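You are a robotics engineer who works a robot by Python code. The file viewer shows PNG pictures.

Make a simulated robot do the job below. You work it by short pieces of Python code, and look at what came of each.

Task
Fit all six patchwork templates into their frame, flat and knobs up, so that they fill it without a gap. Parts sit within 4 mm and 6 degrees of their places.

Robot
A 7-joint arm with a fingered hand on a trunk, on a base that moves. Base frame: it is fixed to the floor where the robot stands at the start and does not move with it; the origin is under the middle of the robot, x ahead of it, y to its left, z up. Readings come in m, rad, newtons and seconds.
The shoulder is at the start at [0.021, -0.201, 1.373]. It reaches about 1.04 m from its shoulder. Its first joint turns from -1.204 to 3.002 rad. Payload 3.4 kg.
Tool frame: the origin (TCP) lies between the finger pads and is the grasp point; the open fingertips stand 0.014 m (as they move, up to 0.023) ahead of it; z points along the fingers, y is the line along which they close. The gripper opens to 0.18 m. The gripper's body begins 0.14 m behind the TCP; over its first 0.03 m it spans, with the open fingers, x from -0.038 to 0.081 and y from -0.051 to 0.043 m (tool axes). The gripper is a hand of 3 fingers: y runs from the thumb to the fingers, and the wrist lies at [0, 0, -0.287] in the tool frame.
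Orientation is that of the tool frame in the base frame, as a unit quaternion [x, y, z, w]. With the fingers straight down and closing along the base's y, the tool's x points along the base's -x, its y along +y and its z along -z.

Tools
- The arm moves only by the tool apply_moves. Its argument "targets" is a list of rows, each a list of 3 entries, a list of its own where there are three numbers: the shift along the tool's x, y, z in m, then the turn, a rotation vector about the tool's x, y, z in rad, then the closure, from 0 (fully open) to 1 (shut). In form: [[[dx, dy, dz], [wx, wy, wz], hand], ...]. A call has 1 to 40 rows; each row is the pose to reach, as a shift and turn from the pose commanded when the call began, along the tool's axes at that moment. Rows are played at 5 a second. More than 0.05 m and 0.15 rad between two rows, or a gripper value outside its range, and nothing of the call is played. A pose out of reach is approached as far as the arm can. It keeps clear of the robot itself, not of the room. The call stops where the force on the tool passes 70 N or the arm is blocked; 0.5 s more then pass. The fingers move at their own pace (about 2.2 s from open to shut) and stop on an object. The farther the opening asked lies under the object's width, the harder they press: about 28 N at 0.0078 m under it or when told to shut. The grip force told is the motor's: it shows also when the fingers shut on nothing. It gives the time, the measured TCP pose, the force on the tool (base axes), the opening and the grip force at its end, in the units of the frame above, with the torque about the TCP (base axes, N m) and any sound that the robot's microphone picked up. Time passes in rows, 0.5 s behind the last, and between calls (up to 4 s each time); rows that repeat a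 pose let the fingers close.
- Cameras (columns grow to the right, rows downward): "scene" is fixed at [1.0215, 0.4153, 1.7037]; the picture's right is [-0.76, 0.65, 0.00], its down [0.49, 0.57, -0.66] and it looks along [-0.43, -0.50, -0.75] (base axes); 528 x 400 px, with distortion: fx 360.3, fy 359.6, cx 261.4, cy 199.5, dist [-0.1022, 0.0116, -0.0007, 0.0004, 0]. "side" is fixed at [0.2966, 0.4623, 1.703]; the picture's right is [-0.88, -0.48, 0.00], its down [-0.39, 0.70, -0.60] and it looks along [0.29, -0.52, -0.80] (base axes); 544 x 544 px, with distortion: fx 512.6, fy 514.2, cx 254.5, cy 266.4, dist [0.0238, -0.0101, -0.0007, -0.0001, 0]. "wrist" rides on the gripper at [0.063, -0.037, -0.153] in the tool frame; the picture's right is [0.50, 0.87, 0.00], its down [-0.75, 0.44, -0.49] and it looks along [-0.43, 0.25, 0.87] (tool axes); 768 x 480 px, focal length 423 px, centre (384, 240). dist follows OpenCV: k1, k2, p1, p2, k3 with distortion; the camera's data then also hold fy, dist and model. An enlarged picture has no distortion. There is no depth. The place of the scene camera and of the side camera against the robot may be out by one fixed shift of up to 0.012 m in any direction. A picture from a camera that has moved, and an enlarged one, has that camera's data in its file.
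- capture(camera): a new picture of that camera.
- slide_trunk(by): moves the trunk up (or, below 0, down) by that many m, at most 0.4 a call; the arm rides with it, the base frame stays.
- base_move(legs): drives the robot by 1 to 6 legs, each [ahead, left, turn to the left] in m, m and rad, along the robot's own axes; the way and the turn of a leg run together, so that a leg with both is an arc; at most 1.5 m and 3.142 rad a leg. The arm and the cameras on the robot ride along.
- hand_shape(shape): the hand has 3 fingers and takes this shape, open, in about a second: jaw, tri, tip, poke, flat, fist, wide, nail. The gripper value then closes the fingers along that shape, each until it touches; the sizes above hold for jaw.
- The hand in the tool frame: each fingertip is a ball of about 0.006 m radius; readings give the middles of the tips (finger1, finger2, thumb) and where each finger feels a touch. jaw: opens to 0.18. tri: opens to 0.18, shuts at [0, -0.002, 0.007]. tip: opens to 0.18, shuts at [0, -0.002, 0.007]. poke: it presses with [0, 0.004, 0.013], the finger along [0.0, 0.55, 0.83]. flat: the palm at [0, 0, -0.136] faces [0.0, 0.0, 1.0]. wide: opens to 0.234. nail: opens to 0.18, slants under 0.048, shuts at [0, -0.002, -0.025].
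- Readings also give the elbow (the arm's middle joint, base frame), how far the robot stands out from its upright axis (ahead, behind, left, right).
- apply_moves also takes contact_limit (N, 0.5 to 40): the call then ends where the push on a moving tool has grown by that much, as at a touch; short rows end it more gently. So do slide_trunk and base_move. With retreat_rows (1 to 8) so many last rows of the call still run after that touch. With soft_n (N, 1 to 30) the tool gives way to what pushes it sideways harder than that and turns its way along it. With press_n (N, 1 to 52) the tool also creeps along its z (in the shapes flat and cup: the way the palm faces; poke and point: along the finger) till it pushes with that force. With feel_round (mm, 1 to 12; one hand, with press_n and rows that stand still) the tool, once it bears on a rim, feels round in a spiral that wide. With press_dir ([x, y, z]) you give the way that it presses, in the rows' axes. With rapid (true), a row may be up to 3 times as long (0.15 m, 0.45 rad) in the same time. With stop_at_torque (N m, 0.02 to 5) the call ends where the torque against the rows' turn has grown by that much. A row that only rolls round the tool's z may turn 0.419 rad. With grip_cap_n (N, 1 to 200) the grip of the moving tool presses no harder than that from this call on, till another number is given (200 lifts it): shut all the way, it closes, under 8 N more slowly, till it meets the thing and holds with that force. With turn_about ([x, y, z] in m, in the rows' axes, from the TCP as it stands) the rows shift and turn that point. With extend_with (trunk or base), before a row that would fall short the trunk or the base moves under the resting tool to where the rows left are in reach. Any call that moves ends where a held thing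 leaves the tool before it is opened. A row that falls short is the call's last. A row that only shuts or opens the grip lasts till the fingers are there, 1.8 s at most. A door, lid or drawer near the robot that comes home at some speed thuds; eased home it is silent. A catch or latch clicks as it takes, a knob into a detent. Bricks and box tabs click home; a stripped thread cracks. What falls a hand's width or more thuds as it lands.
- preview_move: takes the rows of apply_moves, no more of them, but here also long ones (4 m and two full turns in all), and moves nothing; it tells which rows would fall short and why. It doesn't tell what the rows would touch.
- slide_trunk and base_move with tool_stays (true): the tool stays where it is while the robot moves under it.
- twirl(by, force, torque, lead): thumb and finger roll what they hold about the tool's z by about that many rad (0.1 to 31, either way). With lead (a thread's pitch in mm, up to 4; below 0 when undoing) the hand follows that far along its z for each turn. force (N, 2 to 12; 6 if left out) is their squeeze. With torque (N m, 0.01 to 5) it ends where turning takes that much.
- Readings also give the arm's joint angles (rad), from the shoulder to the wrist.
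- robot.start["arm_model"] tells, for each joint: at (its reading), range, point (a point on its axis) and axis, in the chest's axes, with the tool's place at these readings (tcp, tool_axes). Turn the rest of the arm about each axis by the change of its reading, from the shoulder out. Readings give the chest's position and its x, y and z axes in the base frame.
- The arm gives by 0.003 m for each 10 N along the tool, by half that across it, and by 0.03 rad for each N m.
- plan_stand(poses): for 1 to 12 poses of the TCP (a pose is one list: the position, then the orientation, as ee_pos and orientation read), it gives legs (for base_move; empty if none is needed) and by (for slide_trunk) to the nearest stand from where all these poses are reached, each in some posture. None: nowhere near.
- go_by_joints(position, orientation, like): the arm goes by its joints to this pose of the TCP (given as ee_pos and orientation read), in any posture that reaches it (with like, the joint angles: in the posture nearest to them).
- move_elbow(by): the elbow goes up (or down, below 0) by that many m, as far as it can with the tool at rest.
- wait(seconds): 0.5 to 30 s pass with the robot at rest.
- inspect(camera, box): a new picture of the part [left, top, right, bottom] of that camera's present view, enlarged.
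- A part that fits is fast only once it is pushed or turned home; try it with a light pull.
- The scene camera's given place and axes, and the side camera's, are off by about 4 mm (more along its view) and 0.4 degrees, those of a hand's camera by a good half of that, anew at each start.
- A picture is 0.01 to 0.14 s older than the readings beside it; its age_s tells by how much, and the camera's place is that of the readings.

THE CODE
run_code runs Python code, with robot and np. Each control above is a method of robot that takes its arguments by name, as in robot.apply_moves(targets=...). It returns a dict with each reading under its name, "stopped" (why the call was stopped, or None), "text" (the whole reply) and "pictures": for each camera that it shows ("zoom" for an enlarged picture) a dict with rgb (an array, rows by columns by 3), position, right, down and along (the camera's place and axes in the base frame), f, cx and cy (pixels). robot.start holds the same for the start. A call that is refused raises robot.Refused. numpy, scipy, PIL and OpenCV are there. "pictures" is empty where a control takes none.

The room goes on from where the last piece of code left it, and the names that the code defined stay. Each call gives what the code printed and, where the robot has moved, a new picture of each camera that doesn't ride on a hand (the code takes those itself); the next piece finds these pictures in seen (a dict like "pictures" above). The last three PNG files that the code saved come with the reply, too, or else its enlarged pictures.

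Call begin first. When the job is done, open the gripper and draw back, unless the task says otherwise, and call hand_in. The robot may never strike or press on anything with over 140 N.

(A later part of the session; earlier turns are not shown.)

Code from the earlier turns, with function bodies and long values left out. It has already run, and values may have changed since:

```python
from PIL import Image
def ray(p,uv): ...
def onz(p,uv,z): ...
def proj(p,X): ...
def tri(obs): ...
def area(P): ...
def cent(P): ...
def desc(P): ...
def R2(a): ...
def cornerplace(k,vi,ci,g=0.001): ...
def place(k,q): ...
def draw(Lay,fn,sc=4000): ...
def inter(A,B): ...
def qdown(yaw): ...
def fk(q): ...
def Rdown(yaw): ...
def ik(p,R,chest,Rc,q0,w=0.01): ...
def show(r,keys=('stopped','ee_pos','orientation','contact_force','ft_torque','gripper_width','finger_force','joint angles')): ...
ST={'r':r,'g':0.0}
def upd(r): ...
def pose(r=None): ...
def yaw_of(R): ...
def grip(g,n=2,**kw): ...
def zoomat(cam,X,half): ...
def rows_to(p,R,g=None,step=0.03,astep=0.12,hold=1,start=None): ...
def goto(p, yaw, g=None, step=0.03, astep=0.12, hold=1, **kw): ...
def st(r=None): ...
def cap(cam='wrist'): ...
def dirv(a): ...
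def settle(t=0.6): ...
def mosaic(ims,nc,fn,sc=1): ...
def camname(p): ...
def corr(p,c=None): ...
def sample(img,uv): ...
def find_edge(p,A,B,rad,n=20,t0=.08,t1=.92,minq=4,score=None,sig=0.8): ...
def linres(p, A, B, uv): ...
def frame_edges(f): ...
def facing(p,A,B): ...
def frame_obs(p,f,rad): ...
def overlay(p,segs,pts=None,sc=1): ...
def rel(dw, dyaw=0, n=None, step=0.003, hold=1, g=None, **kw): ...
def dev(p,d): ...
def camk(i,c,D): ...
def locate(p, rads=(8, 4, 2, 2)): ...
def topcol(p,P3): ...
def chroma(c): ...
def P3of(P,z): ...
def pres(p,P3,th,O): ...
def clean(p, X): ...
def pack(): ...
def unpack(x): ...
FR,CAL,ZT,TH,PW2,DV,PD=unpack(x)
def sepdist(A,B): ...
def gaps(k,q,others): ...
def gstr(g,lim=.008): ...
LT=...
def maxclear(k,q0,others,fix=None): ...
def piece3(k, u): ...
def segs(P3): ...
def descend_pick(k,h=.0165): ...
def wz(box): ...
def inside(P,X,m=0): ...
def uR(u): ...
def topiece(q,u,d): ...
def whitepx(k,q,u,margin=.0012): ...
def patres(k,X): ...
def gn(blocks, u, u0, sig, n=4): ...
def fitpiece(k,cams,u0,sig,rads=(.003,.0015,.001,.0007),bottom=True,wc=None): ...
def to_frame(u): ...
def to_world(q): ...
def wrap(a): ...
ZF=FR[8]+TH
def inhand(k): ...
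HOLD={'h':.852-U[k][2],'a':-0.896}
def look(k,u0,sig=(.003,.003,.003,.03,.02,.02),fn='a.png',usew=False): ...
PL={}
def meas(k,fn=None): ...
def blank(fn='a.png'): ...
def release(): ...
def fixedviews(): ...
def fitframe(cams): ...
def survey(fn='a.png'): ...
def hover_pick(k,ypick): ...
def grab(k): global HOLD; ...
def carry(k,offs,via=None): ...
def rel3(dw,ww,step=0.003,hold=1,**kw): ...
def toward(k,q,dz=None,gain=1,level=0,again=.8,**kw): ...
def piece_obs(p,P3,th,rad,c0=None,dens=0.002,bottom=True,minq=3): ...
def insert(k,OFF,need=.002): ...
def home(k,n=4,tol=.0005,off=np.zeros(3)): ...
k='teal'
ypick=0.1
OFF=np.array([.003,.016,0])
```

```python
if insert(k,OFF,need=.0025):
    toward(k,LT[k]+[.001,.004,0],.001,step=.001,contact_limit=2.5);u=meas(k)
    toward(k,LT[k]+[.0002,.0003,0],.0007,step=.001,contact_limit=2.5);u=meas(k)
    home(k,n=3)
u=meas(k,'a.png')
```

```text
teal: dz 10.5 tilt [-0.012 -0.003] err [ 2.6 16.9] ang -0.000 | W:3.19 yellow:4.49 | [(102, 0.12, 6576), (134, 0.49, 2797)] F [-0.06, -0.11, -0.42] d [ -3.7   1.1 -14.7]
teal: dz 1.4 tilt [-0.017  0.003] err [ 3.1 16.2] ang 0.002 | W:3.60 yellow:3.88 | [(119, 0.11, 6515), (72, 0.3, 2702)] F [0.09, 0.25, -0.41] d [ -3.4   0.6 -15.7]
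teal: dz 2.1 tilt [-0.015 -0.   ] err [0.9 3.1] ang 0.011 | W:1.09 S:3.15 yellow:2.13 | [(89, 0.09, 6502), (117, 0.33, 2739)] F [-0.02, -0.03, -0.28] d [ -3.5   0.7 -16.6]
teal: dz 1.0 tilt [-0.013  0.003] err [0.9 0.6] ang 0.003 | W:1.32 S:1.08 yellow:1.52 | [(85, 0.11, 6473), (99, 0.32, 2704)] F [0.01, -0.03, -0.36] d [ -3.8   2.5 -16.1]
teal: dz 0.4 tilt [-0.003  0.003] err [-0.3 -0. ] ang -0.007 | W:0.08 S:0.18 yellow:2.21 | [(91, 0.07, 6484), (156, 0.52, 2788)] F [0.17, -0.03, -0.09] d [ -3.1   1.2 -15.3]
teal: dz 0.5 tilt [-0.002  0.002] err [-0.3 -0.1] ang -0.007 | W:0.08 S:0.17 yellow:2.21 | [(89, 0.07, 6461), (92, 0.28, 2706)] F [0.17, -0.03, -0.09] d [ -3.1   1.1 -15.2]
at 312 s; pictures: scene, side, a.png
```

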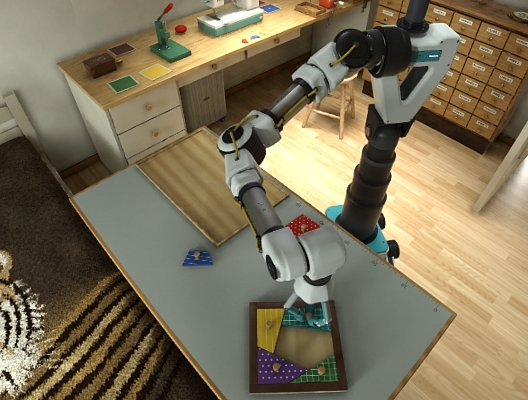

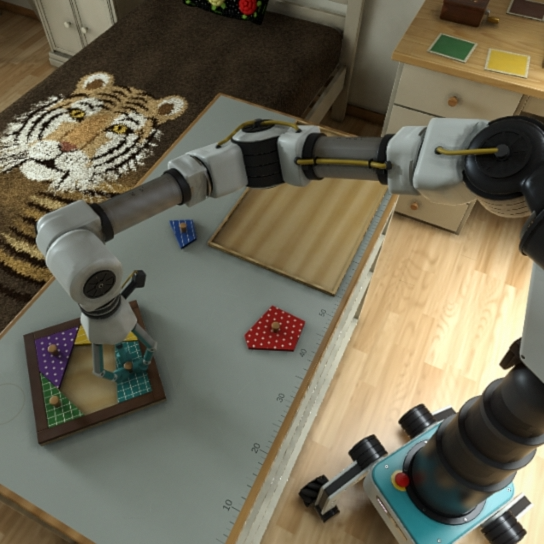

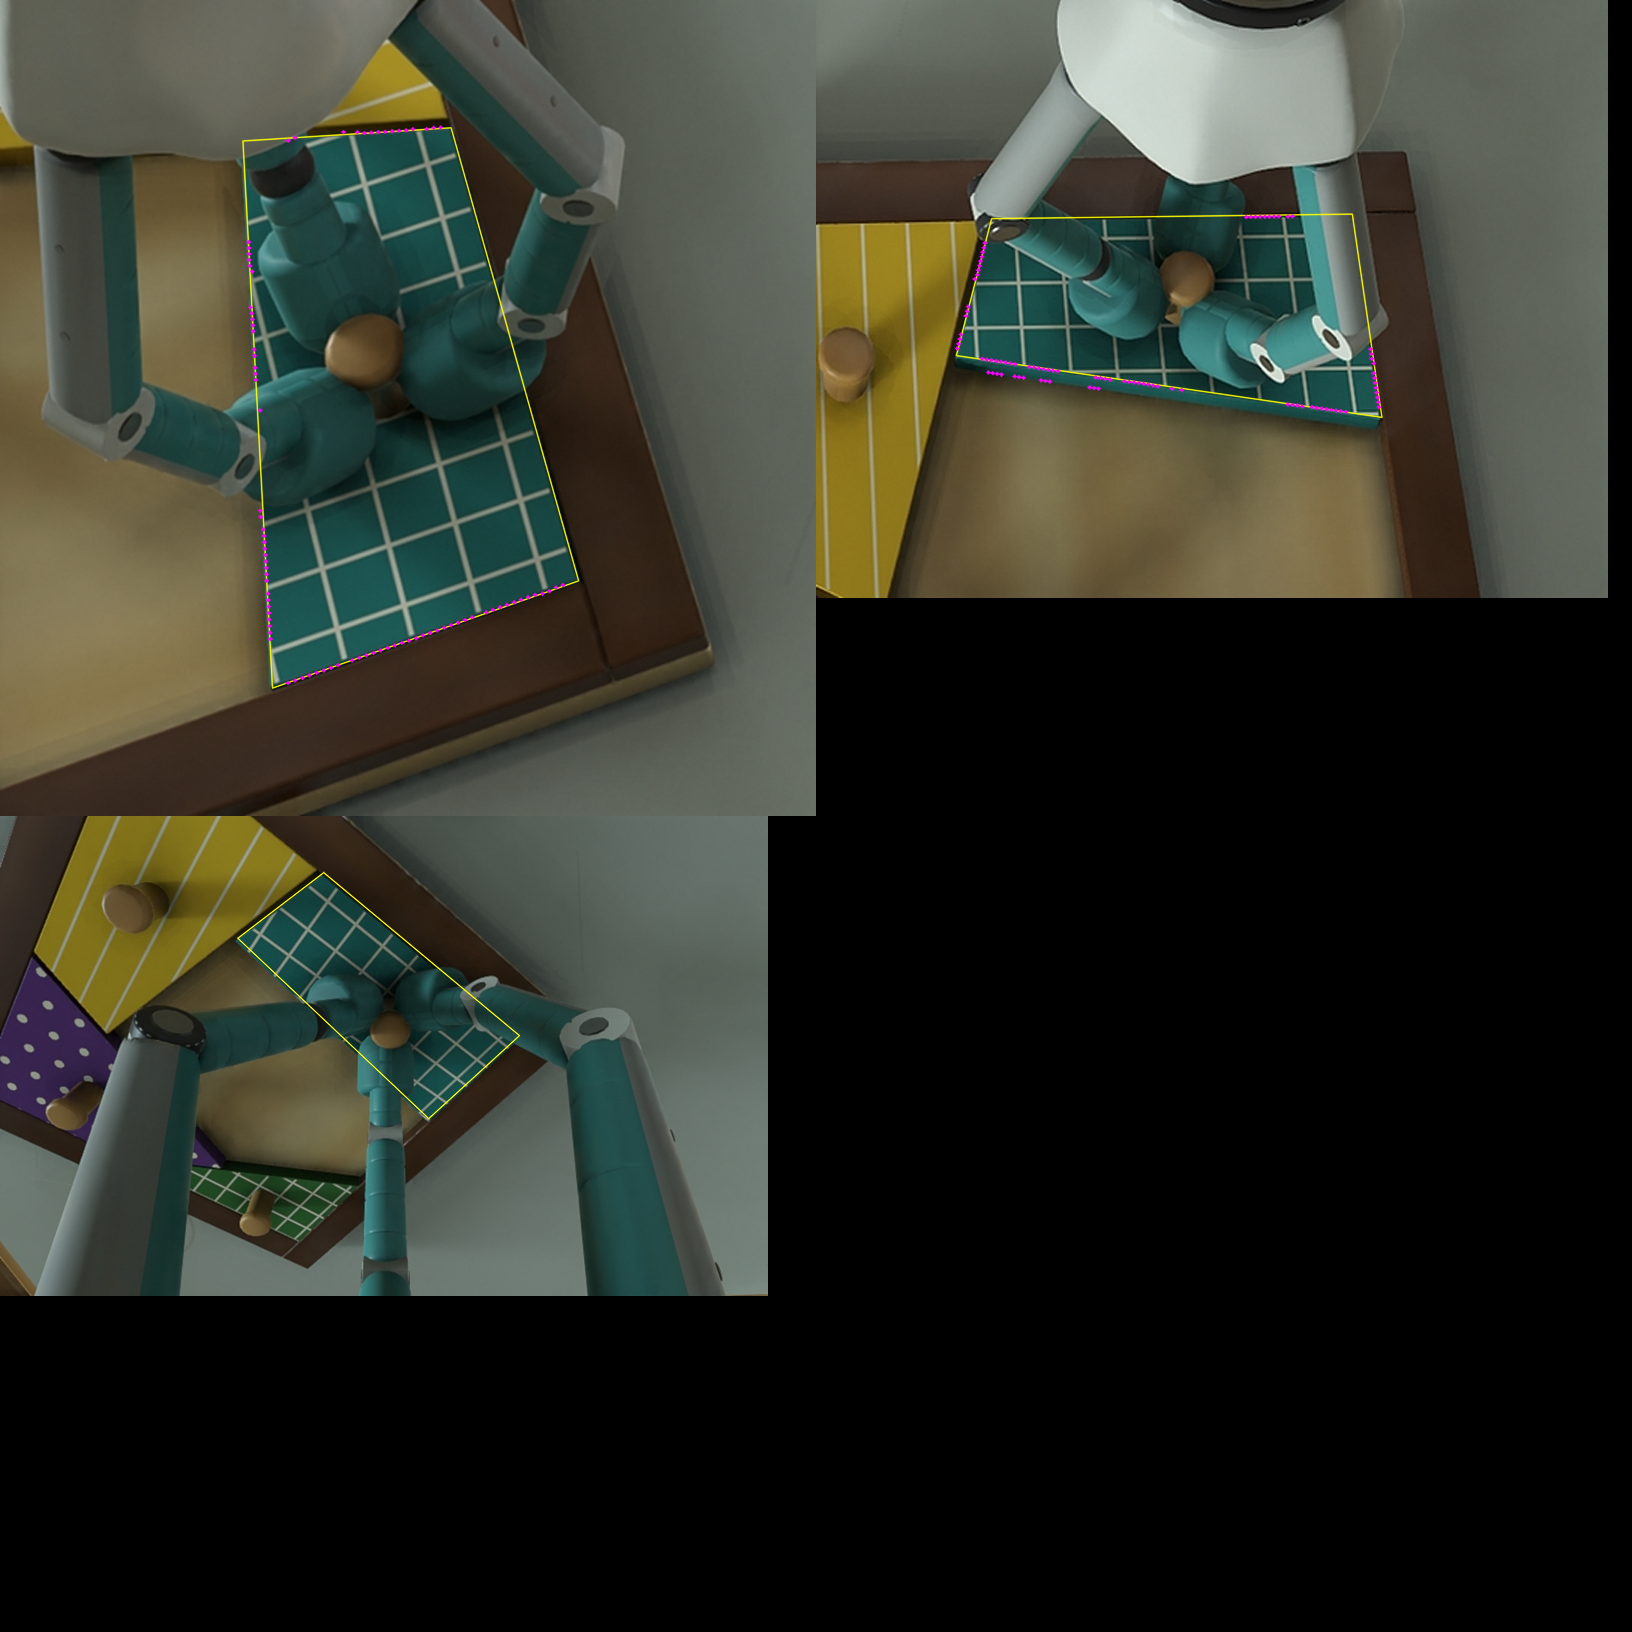

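```python
release();PL[k]=to_frame(HOLD['u'])
k='blue';ypick=2.4
hover_pick(k,ypick);survey()
Image.fromarray(cap()['rgb']).save('w.png')
```

```text
p [0.6883 0.2123 0.8561] yaw 1.0355 tilt [-0.0067  0.0077] F [-0.1, 0.5, 0.6] T [0.0, 0.01, 0.04] w 0.0321 ff 0.0 q [ 0.87  1.01 -0.72  1.38 -1.96  1.67  1.76] 
p [ 0.7924 -0.1203  0.8752] yaw 2.4025 tilt [ 0.0011 -0.0026] F [0.4, 0.9, -0.2] T [0.03, 0.01, 0.0] w 0.0356 ff 0.0 q [ 0.59  1.82 -1.06  1.44 -1.29  1.12 -0.18] 
frame moved [ 0.    0.   -0.03] 0.19
green: dz 0.2 tilt [0.002 0.002] err [-0.  -0.3] ang 0.002 | W:0.23 N:0.66 purple:1.68 [(104, 0.1, 4453), (117, 0.35, 2513)]
purple: dz -0.0 tilt [0.001 0.   ] err [-0.  -0.3] ang -0.000 | E:0.32 N:0.62 green:1.68 yellow:1.90 [(164, 0.09, 3603), (105, 0.18, 2413)]
yellow: dz 0.3 tilt [0.001 0.002] err [0.4 0.2] ang -0.001 | E:0.13 S:0.72 purple:1.90 teal:2.20 [(159, 0.16, 5342), (131, 0.07, 3112)]
teal: dz 0.4 tilt [ 0.002 -0.   ] err [-0.3 -0.1] ang -0.007 | W:0.07 S:0.15 yellow:2.20 [(109, 0.05, 9107), (119, 0.15, 4534)]
at 324 s; pictures: scene, side, a.png, w.png
```

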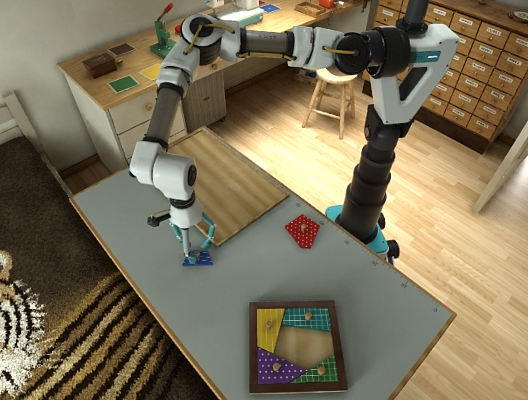

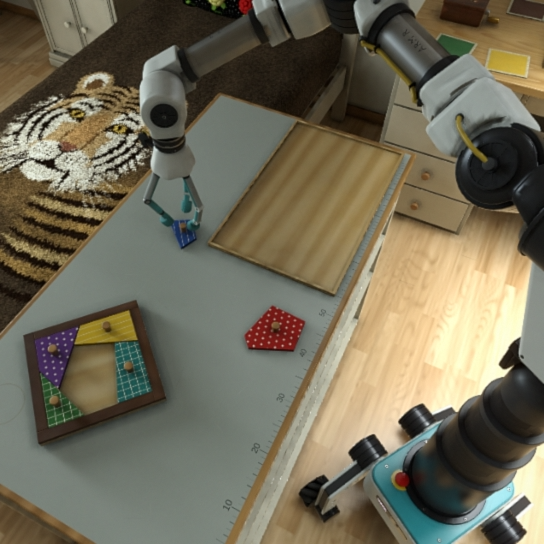

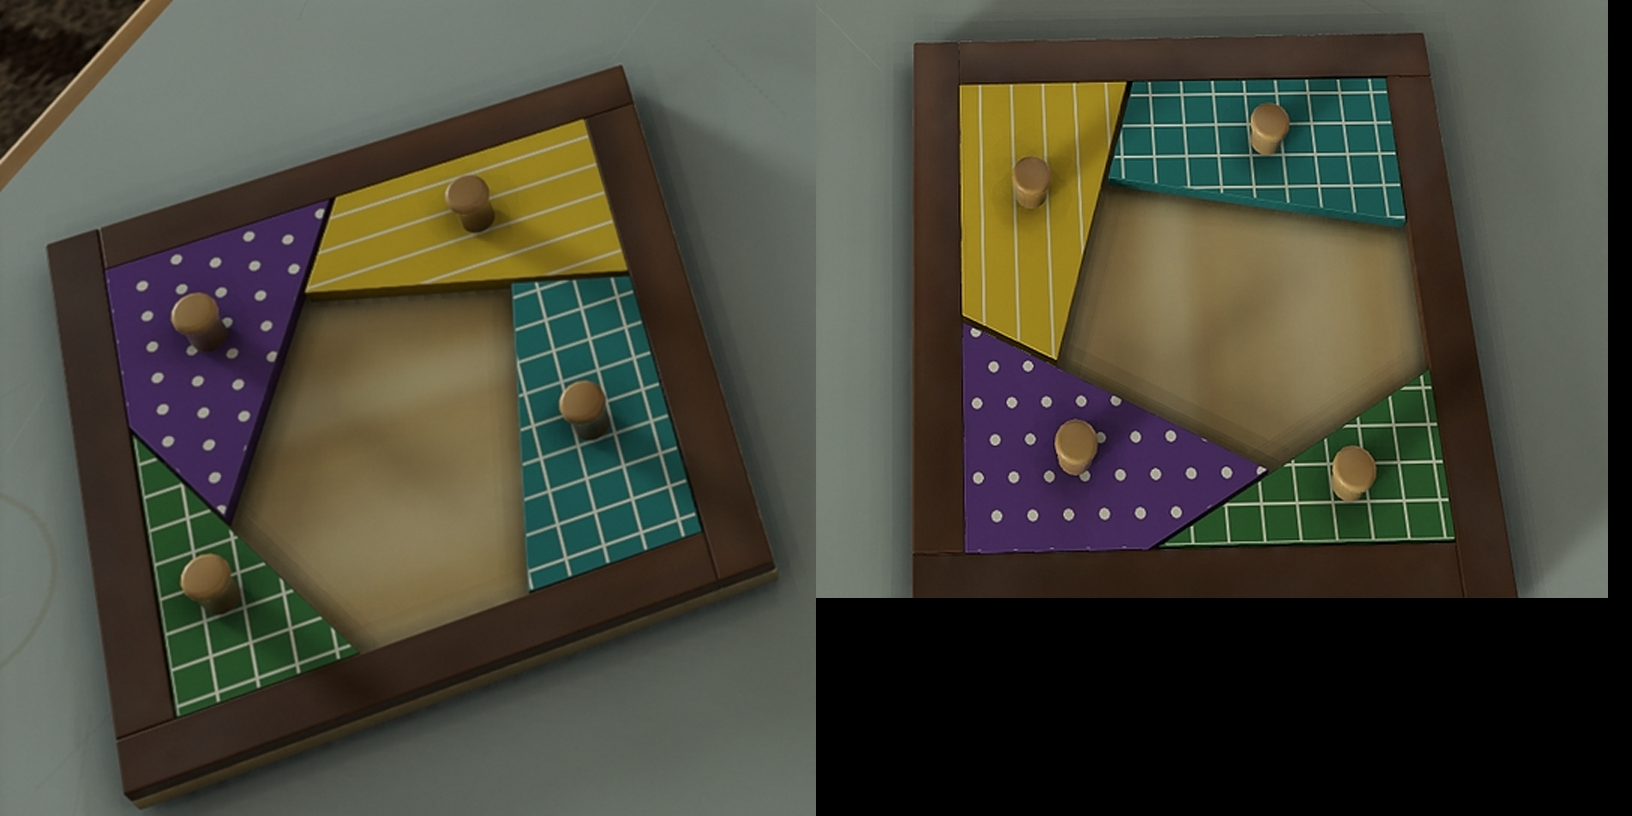

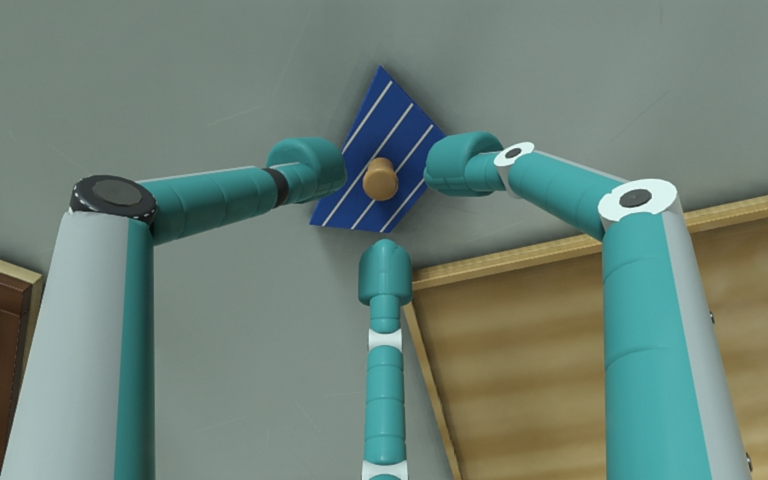

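```python
qb=LT['blue'].copy();ys=np.arange(-.003,.003,.0001);qb[1]+=ys[np.argmax([min(gaps('blue',qb+[0,y,0],PL)[o] for o in('green','teal')) for y in ys])];LT['blue']=qb
print(gstr(gaps(k,LT[k],PL)))
descend_pick(k);grab(k)
OFF=np.array([.010,.0015,0]);print(gstr(gaps(k,LT[k]+OFF,PL),.02))
carry(k,OFF[:2]);u=meas(k,'a.png')
```

```text
W:0.30 green:1.16 teal:1.23
p [ 0.793  -0.1204  0.848 ] yaw 2.4025 tilt [ 0.0011 -0.0026] F [-0.5, -0.3, 0.2] T [0.0, 0.01, 0.03] w 0.0356 ff 0.0 q [ 0.57  1.78 -1.09  1.42 -1.29  1.07 -0.18] 
off [ 1.0896 -0.3018  1.0265]
0.0096 [[0.0065, 0.0036, 0.0077], [-0.005, 0.0042, 0.007], [0.0005, -0.0046, 0.0063]]
p [ 0.7911 -0.12    0.8739] yaw 2.4025 tilt [ 0.0011 -0.0026] F [-0.2, 0.1, 0.0] T [-0.01, 0.02, -0.03] w 0.0096 ff 9.8 q [ 0.58  1.81 -1.05  1.44 -1.29  1.11 -0.17] 
in hand [-0.0011 -0.0013 -0.0178 -0.0175  0.0192 -0.0196] [(22, 0.12, 845)]
W:10.30 green:4.72 teal:4.37
target [ 0.7128  0.2775 -1.4201] 0.9998287629039284
p [0.711  0.2788 0.9162] yaw 1.0060 tilt [0.0018 0.001 ] F [0.0, -0.1, -0.5] T [0.03, -0.01, 0.02] w 0.0093 ff 10.1 q [ 1.09  0.84 -0.73  1.17 -2.07  1.81  1.71] 
p [0.7142 0.2752 0.8738] yaw 0.9961 tilt [0.0018 0.001 ] F [0.6, -0.3, -0.2] T [0.01, 0.04, -0.01] w 0.0093 ff 9.7 q [ 1.03  0.84 -0.74  1.14 -2.08  1.73  1.7 ] 
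blue: dz 17.5 tilt [ 0.001 -0.017] err [9.8 0.1] ang -0.016 | green:5.70 teal:2.76 | [(78, 0.15, 1670), (73, 0.17, 937)] F [-0.47, 0.48, -0.43] d [ -2.5   1.4 -16. ]
at 343 s; pictures: scene, side, w.png, a.png
```

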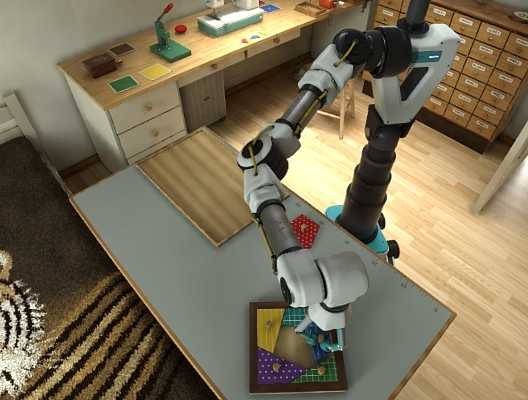

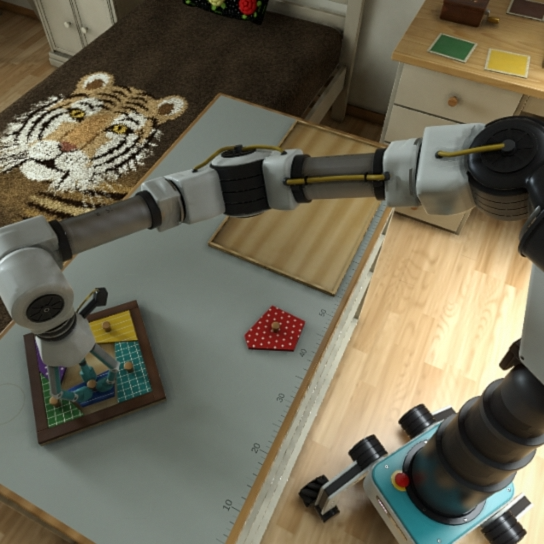

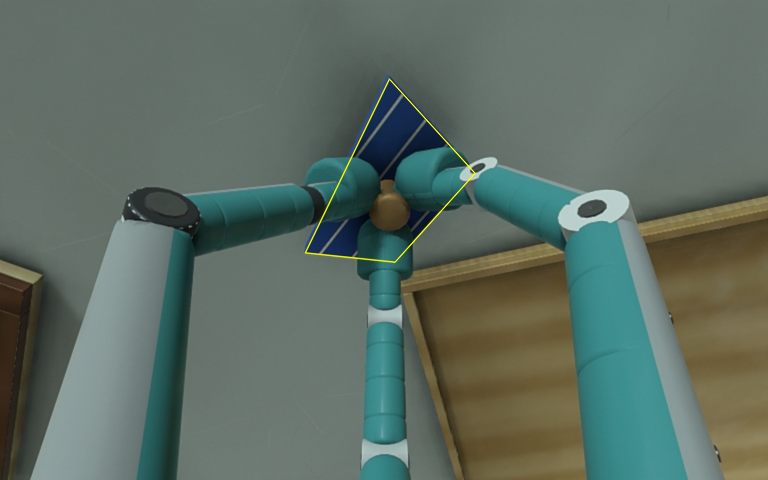

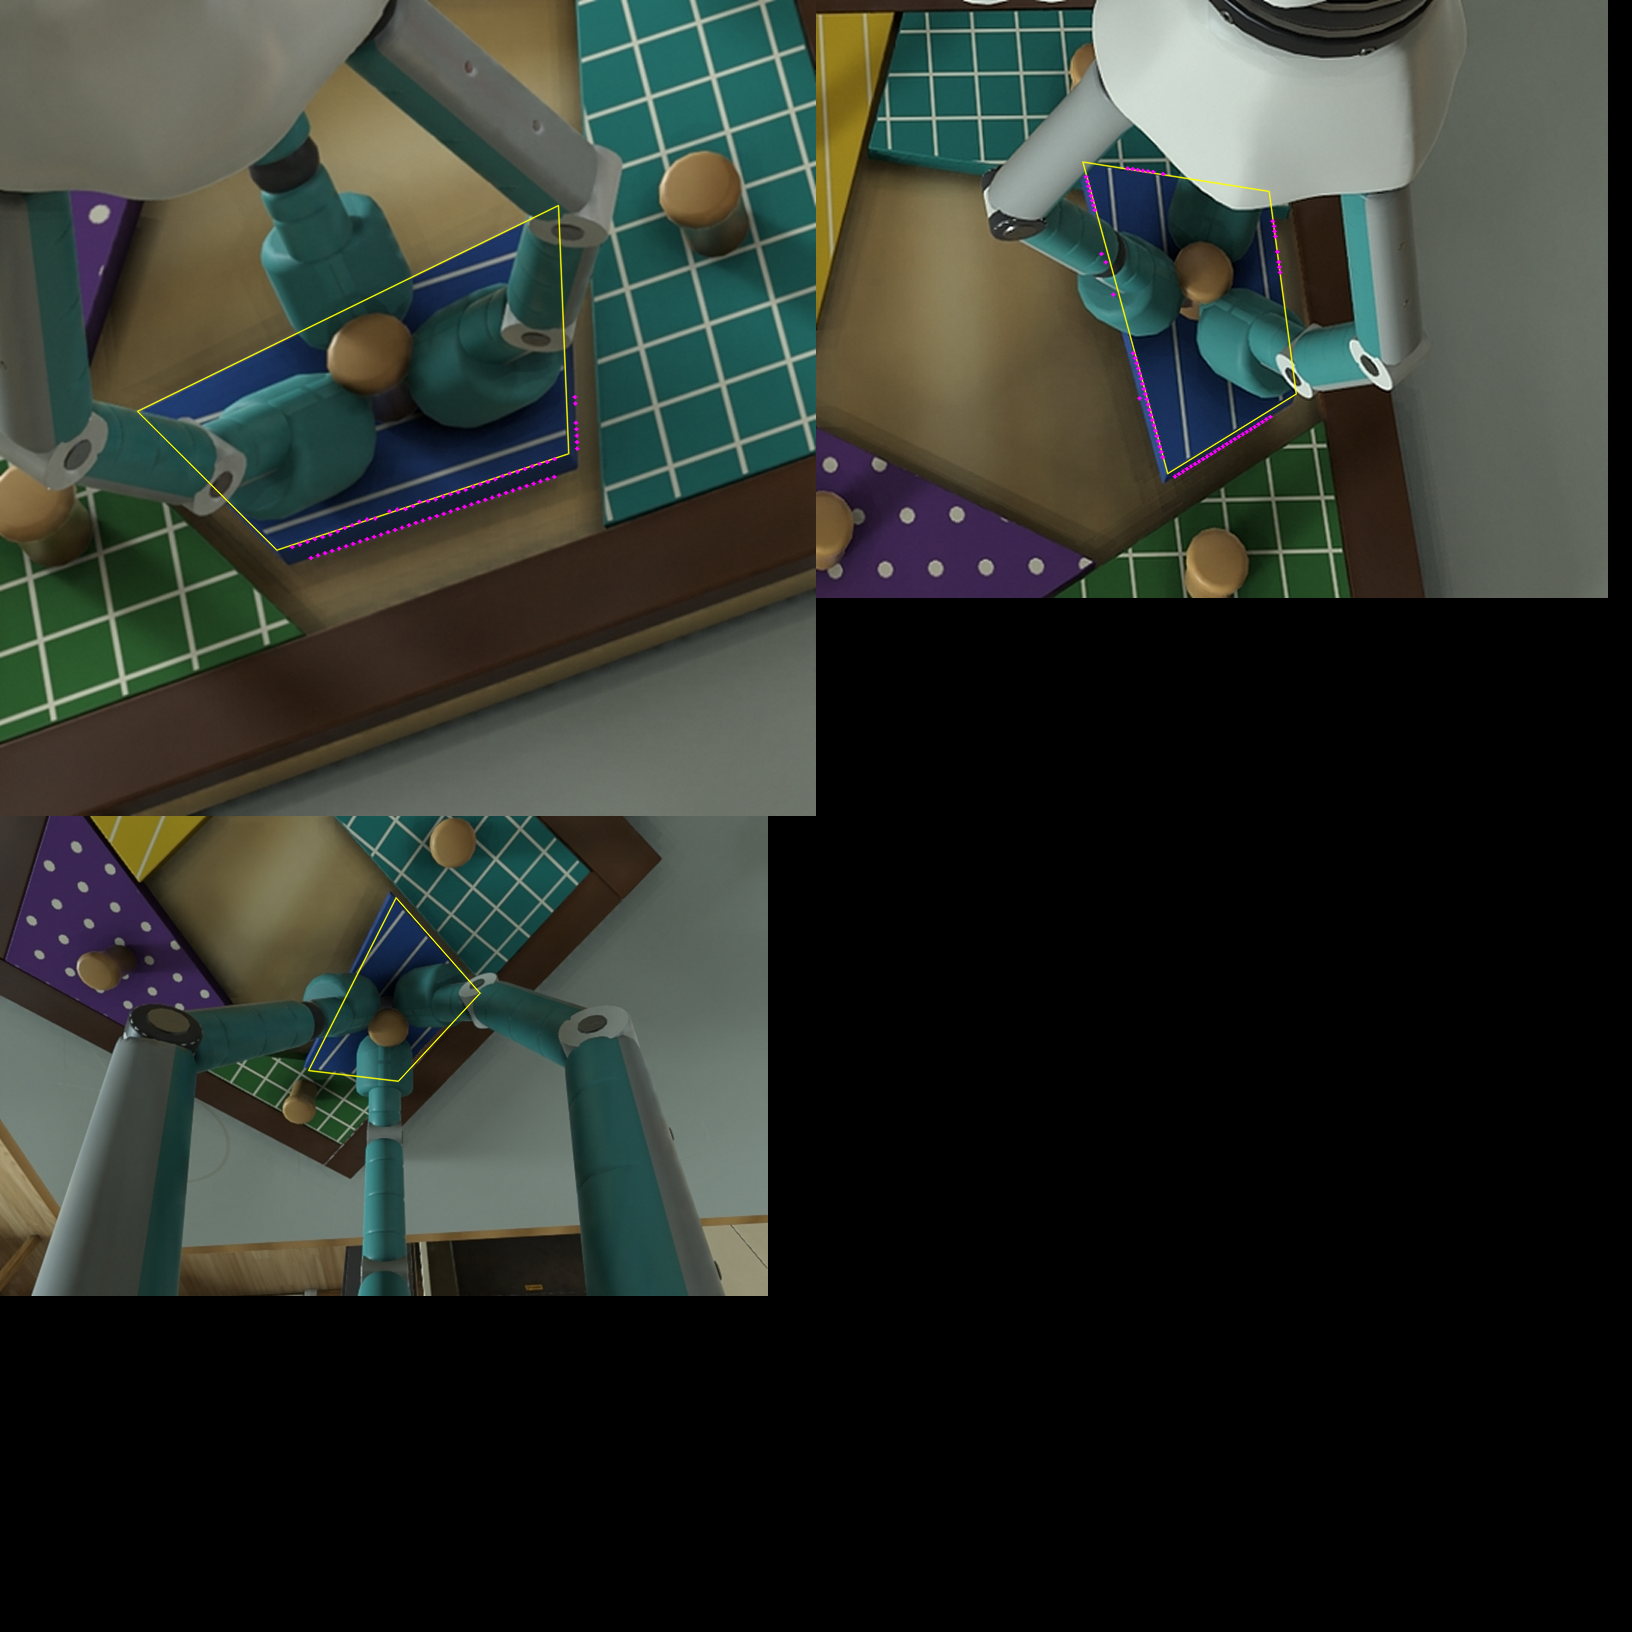

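```python
if insert(k,OFF,need=.0025):
    toward(k,LT[k]+[.003,.0005,0],.001,step=.001,contact_limit=2.5);u=meas(k)
    toward(k,LT[k]+[.0002,0,0],.0007,step=.001,contact_limit=2.5);u=meas(k)
    home(k,n=3)
u=meas(k,'a.png')
```

```text
blue: dz 11.2 tilt [-0.    -0.005] err [9.9 0.6] ang -0.005 | green:5.39 teal:3.62 | [(75, 0.19, 1621), (86, 0.15, 903)] F [-0.21, 0.53, 0.02] d [ -1.5   0.8 -15.9]
blue: dz 2.2 tilt [-0.016 -0.021] err [9.3 1.2] ang 0.003 | green:4.61 teal:3.95 | [(98, 0.08, 1596), (100, 0.06, 911)] F [-0.04, 0.06, -0.12] d [ -1.8   0.4 -14.8]
blue: dz 0.4 tilt [-0.003 -0.006] err [3.8 0.3] ang 0.001 | W:4.09 green:2.78 teal:2.11 | [(88, 0.12, 1660), (98, 0.11, 925)] F [0.04, 0.0, 0.26] d [ -1.8   0.1 -15.7]
blue: dz 1.2 tilt [-0.005 -0.006] err [-0. -1.] ang -0.000 | W:0.29 green:2.06 teal:0.21 | [(51, 0.1, 1686), (93, 0.11, 889)] F [1.41, -0.43, -0.03] d [ -3.1   1.9 -15.5]
touch, frame axes [1.3609 0.5664]
blue: dz 1.2 tilt [-0.004 -0.007] err [ 0.1 -1.1] ang 0.001 | W:0.34 green:2.17 teal:0.12 | [(49, 0.12, 1712), (106, 0.14, 855)] F [1.41, -0.43, -0.03] d [ -3.1   1.8 -15.5]
at 352 s; pictures: scene, side, a.png
```

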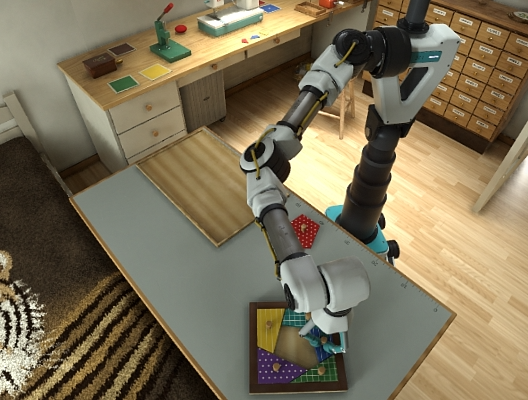

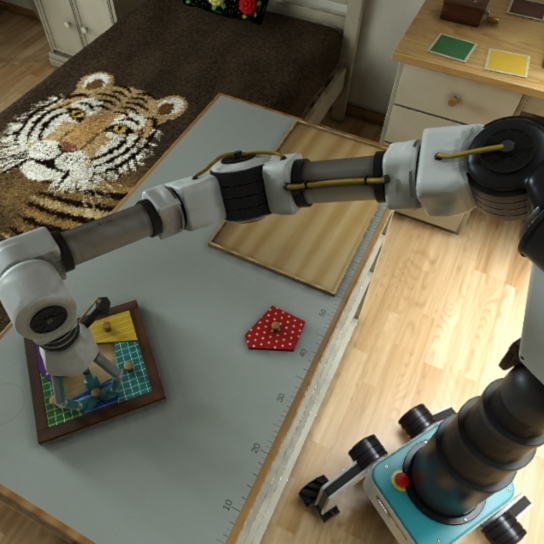

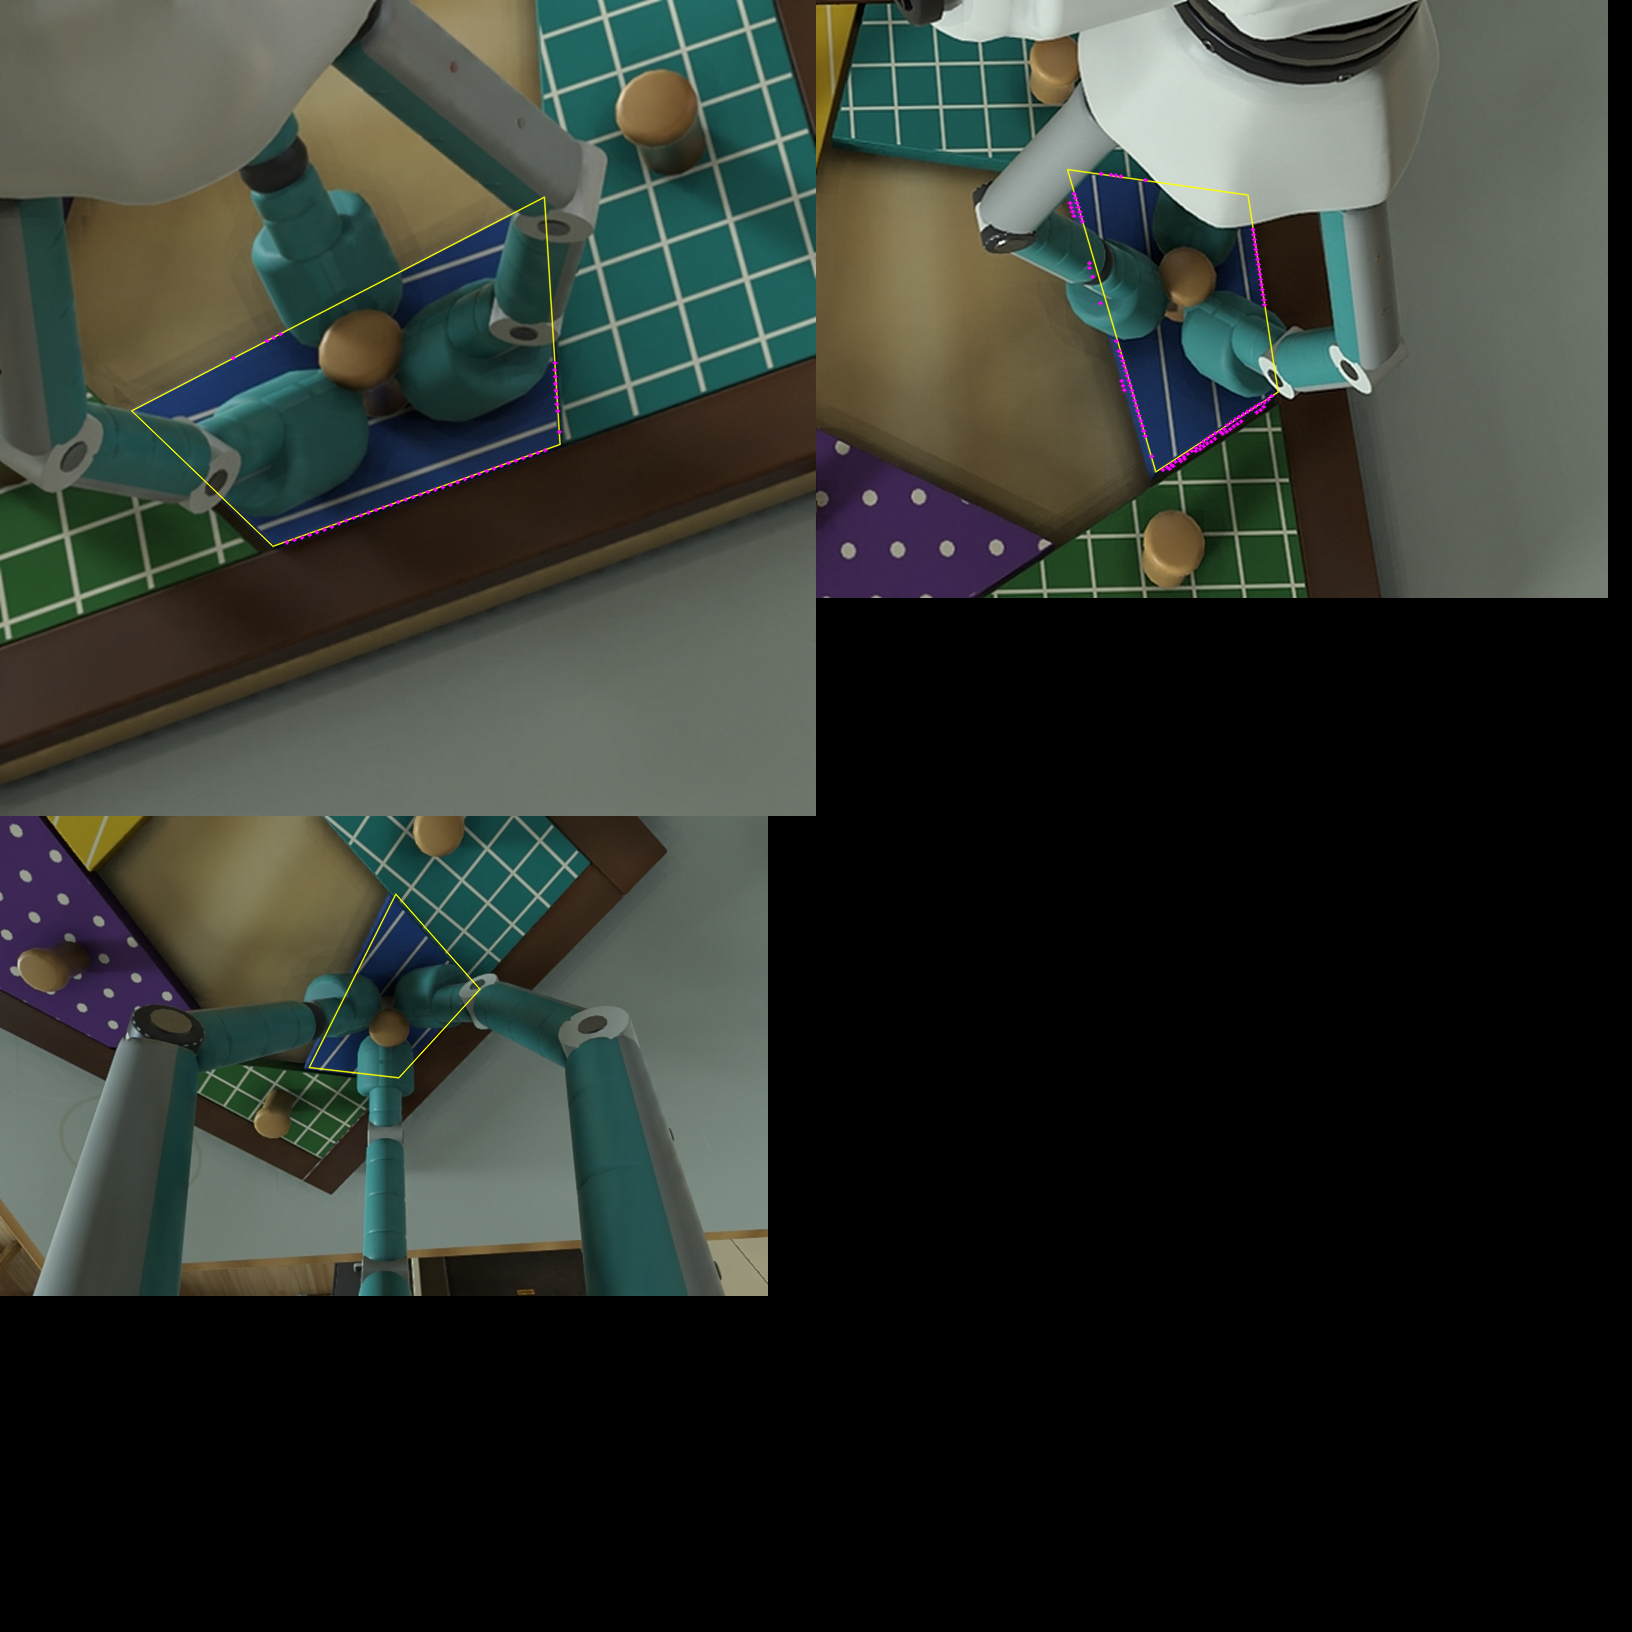

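```python
toward(k,LT[k]+[.0002,0,0],.0002,step=.0007,contact_limit=2.5);u=meas(k)
release();PL[k]=to_frame(HOLD['u'])
k='red';ypick=0.7
hover_pick(k,ypick);survey()
Image.fromarray(cap()['rgb']).save('w.png')
LT['red']=maxclear('red',LT['red'],PL);print(LT['red'],gstr(gaps('red',LT['red'],PL)))
```

```text
blue: dz 0.5 tilt [-0.015 -0.013] err [0.  0.1] ang 0.001 | W:0.28 green:1.11 teal:1.27 | [(60, 0.08, 1715), (95, 0.15, 920)] F [0.67, -1.11, 0.91] d [ -2.2  -0.2 -15.6]
p [0.7064 0.2832 0.8562] yaw 1.0061 tilt [-0.0134 -0.0005] F [-0.6, -0.1, 0.2] T [0.03, 0.03, 0.02] w 0.0319 ff 0.0 q [ 1.01  0.82 -0.75  1.12 -2.08  1.71  1.7 ] 
p [0.4929 0.0057 0.8768] yaw 0.7005 tilt [-0.0044  0.0005] F [-0.7, -0.1, 0.7] T [0.0, 0.0, 0.0] w 0.0354 ff 0.0 q [ 0.48  1.7  -0.8   2.31 -1.72  1.24  2.58] 
frame moved [-0.01 -0.01  0.06] 0.18
green: dz 0.2 tilt [0.002 0.002] err [-0.  -0.3] ang 0.002 | W:0.22 N:0.67 purple:1.67 blue:1.03 [(109, 0.15, 4446), (107, 0.34, 2519)]
purple: dz -0.0 tilt [0.001 0.   ] err [-0.  -0.3] ang -0.000 | E:0.33 N:0.62 green:1.67 yellow:1.90 [(160, 0.09, 3607), (101, 0.19, 2416)]
yellow: dz 0.3 tilt [0.001 0.002] err [0.4 0.1] ang -0.001 | E:0.14 S:0.71 purple:1.90 teal:2.34 [(159, 0.15, 5336), (132, 0.07, 3114)]
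teal: dz 0.4 tilt [ 0.002 -0.001] err [-0.4 -0.4] ang -0.002 | W:0.17 S:0.15 yellow:2.34 blue:2.01 [(81, 0.12, 9144), (70, 0.13, 4534)]
blue: dz 0.1 tilt [-0.002 -0.003] err [0.  0.2] ang 0.001 | W:0.31 green:1.03 teal:2.01 [(66, 0.06, 3258), (136, 0.12, 1521)]
[-0.0026  0.0064  1.2936] green:1.98 purple:1.98 yellow:1.99 teal:2.29 blue:2.17
at 366 s; pictures: scene, side, a.png, w.png
```

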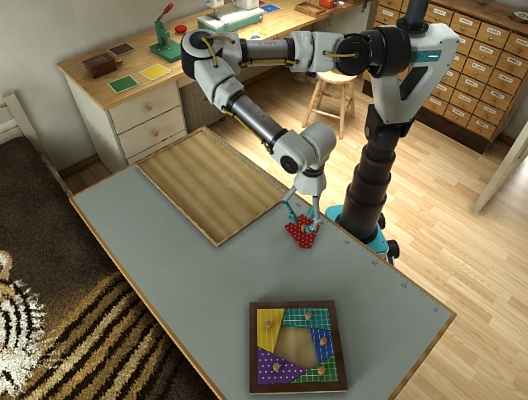

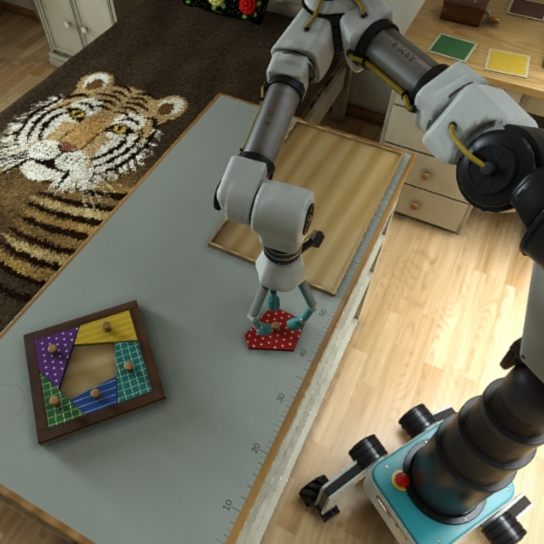

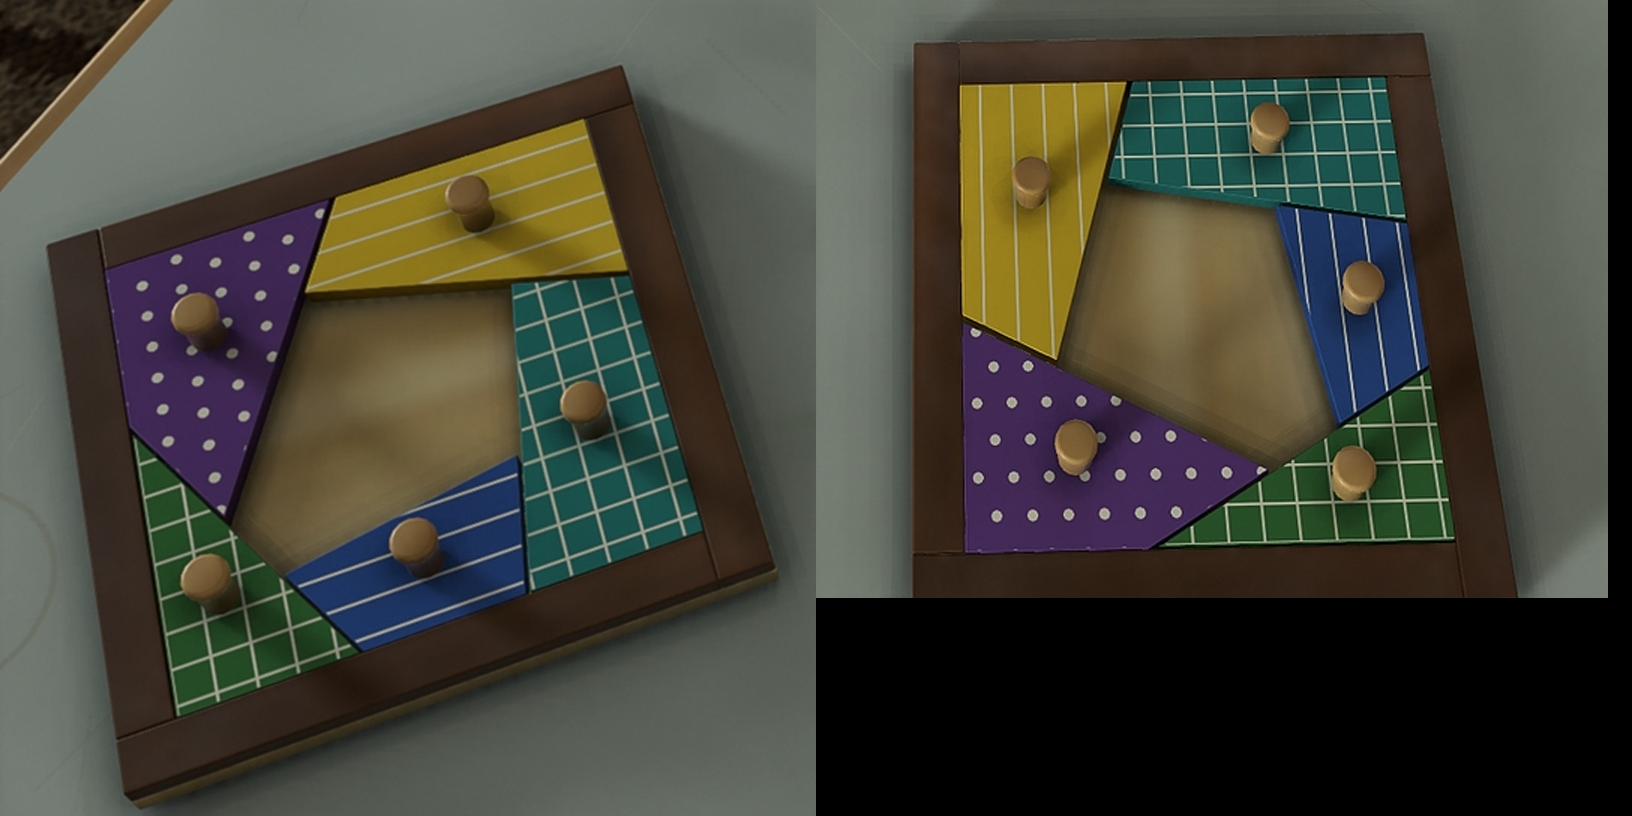

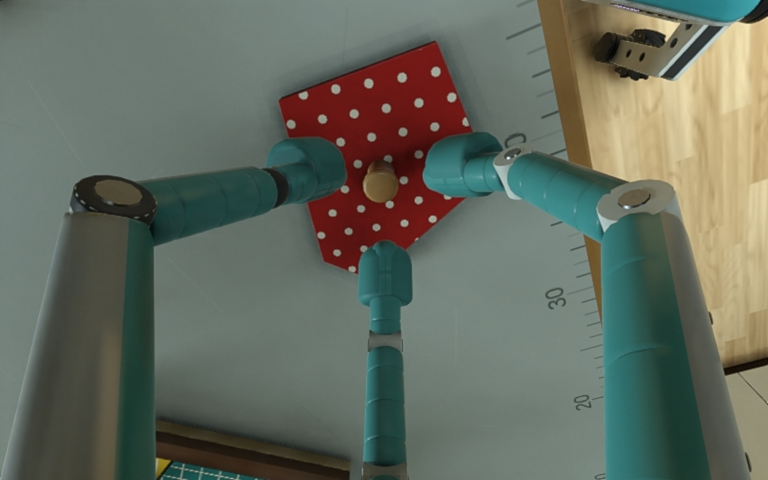

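```python
descend_pick(k);grab(k)
OFF=np.zeros(3)
carry(k,OFF[:2]);u=meas(k,'a.png')
```

```text
p [0.492  0.0061 0.8477] yaw 0.7004 tilt [-0.0026  0.0012] F [-0.6, 0.2, -0.1] T [-0.04, -0.01, 0.03] w 0.0354 ff 0.0 q [ 0.45  1.66 -0.83  2.28 -1.78  1.21  2.6 ] 
off [-1.9715  0.7322  0.6265]
0.0097 [[0.007, 0.0039, 0.0068], [-0.0063, 0.0043, 0.007], [0.0001, -0.0058, 0.0047]]
p [0.4927 0.0061 0.8713] yaw 0.6998 tilt [-0.0007  0.0019] F [0.2, 0.0, -0.4] T [-0.03, 0.01, -0.05] w 0.0098 ff 13.9 q [ 0.47  1.7  -0.8   2.3  -1.73  1.23  2.58] 
in hand [-0.0008  0.0001 -0.015  -0.0073 -0.0621 -0.0489] [(99, 0.18, 2104)]
target [0.7565 0.2457 0.6032] 1.3102607225045748
p [0.7542 0.2466 0.9182] yaw 1.3098 tilt [0.0072 0.0005] F [-0.5, 0.2, -0.2] T [0.02, 0.03, 0.01] w 0.0083 ff 13.7 q [ 1.09  0.9  -0.73  1.1  -2.06  1.78  1.31] 
p [0.7567 0.2459 0.8695] yaw 1.3098 tilt [-0.0037  0.0048] F [-0.3, 0.7, -0.1] T [-0.03, -0.01, 0.01] w 0.0081 ff 13.7 q [ 1.03  0.88 -0.74  1.06 -2.06  1.7   1.28] 
red: dz 12.5 tilt [ 0.005 -0.015] err [-2.1  0.9] ang 0.011 | green:0.19 purple:1.66 yellow:3.80 teal:2.55 blue:-0.23 | [(216, 0.13, 3716), (134, 0.28, 1820)] F [-0.02, -0.34, -0.63] d [ -1.2   1.8 -16.7]
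at 386 s; pictures: scene, side, w.png, a.png
```

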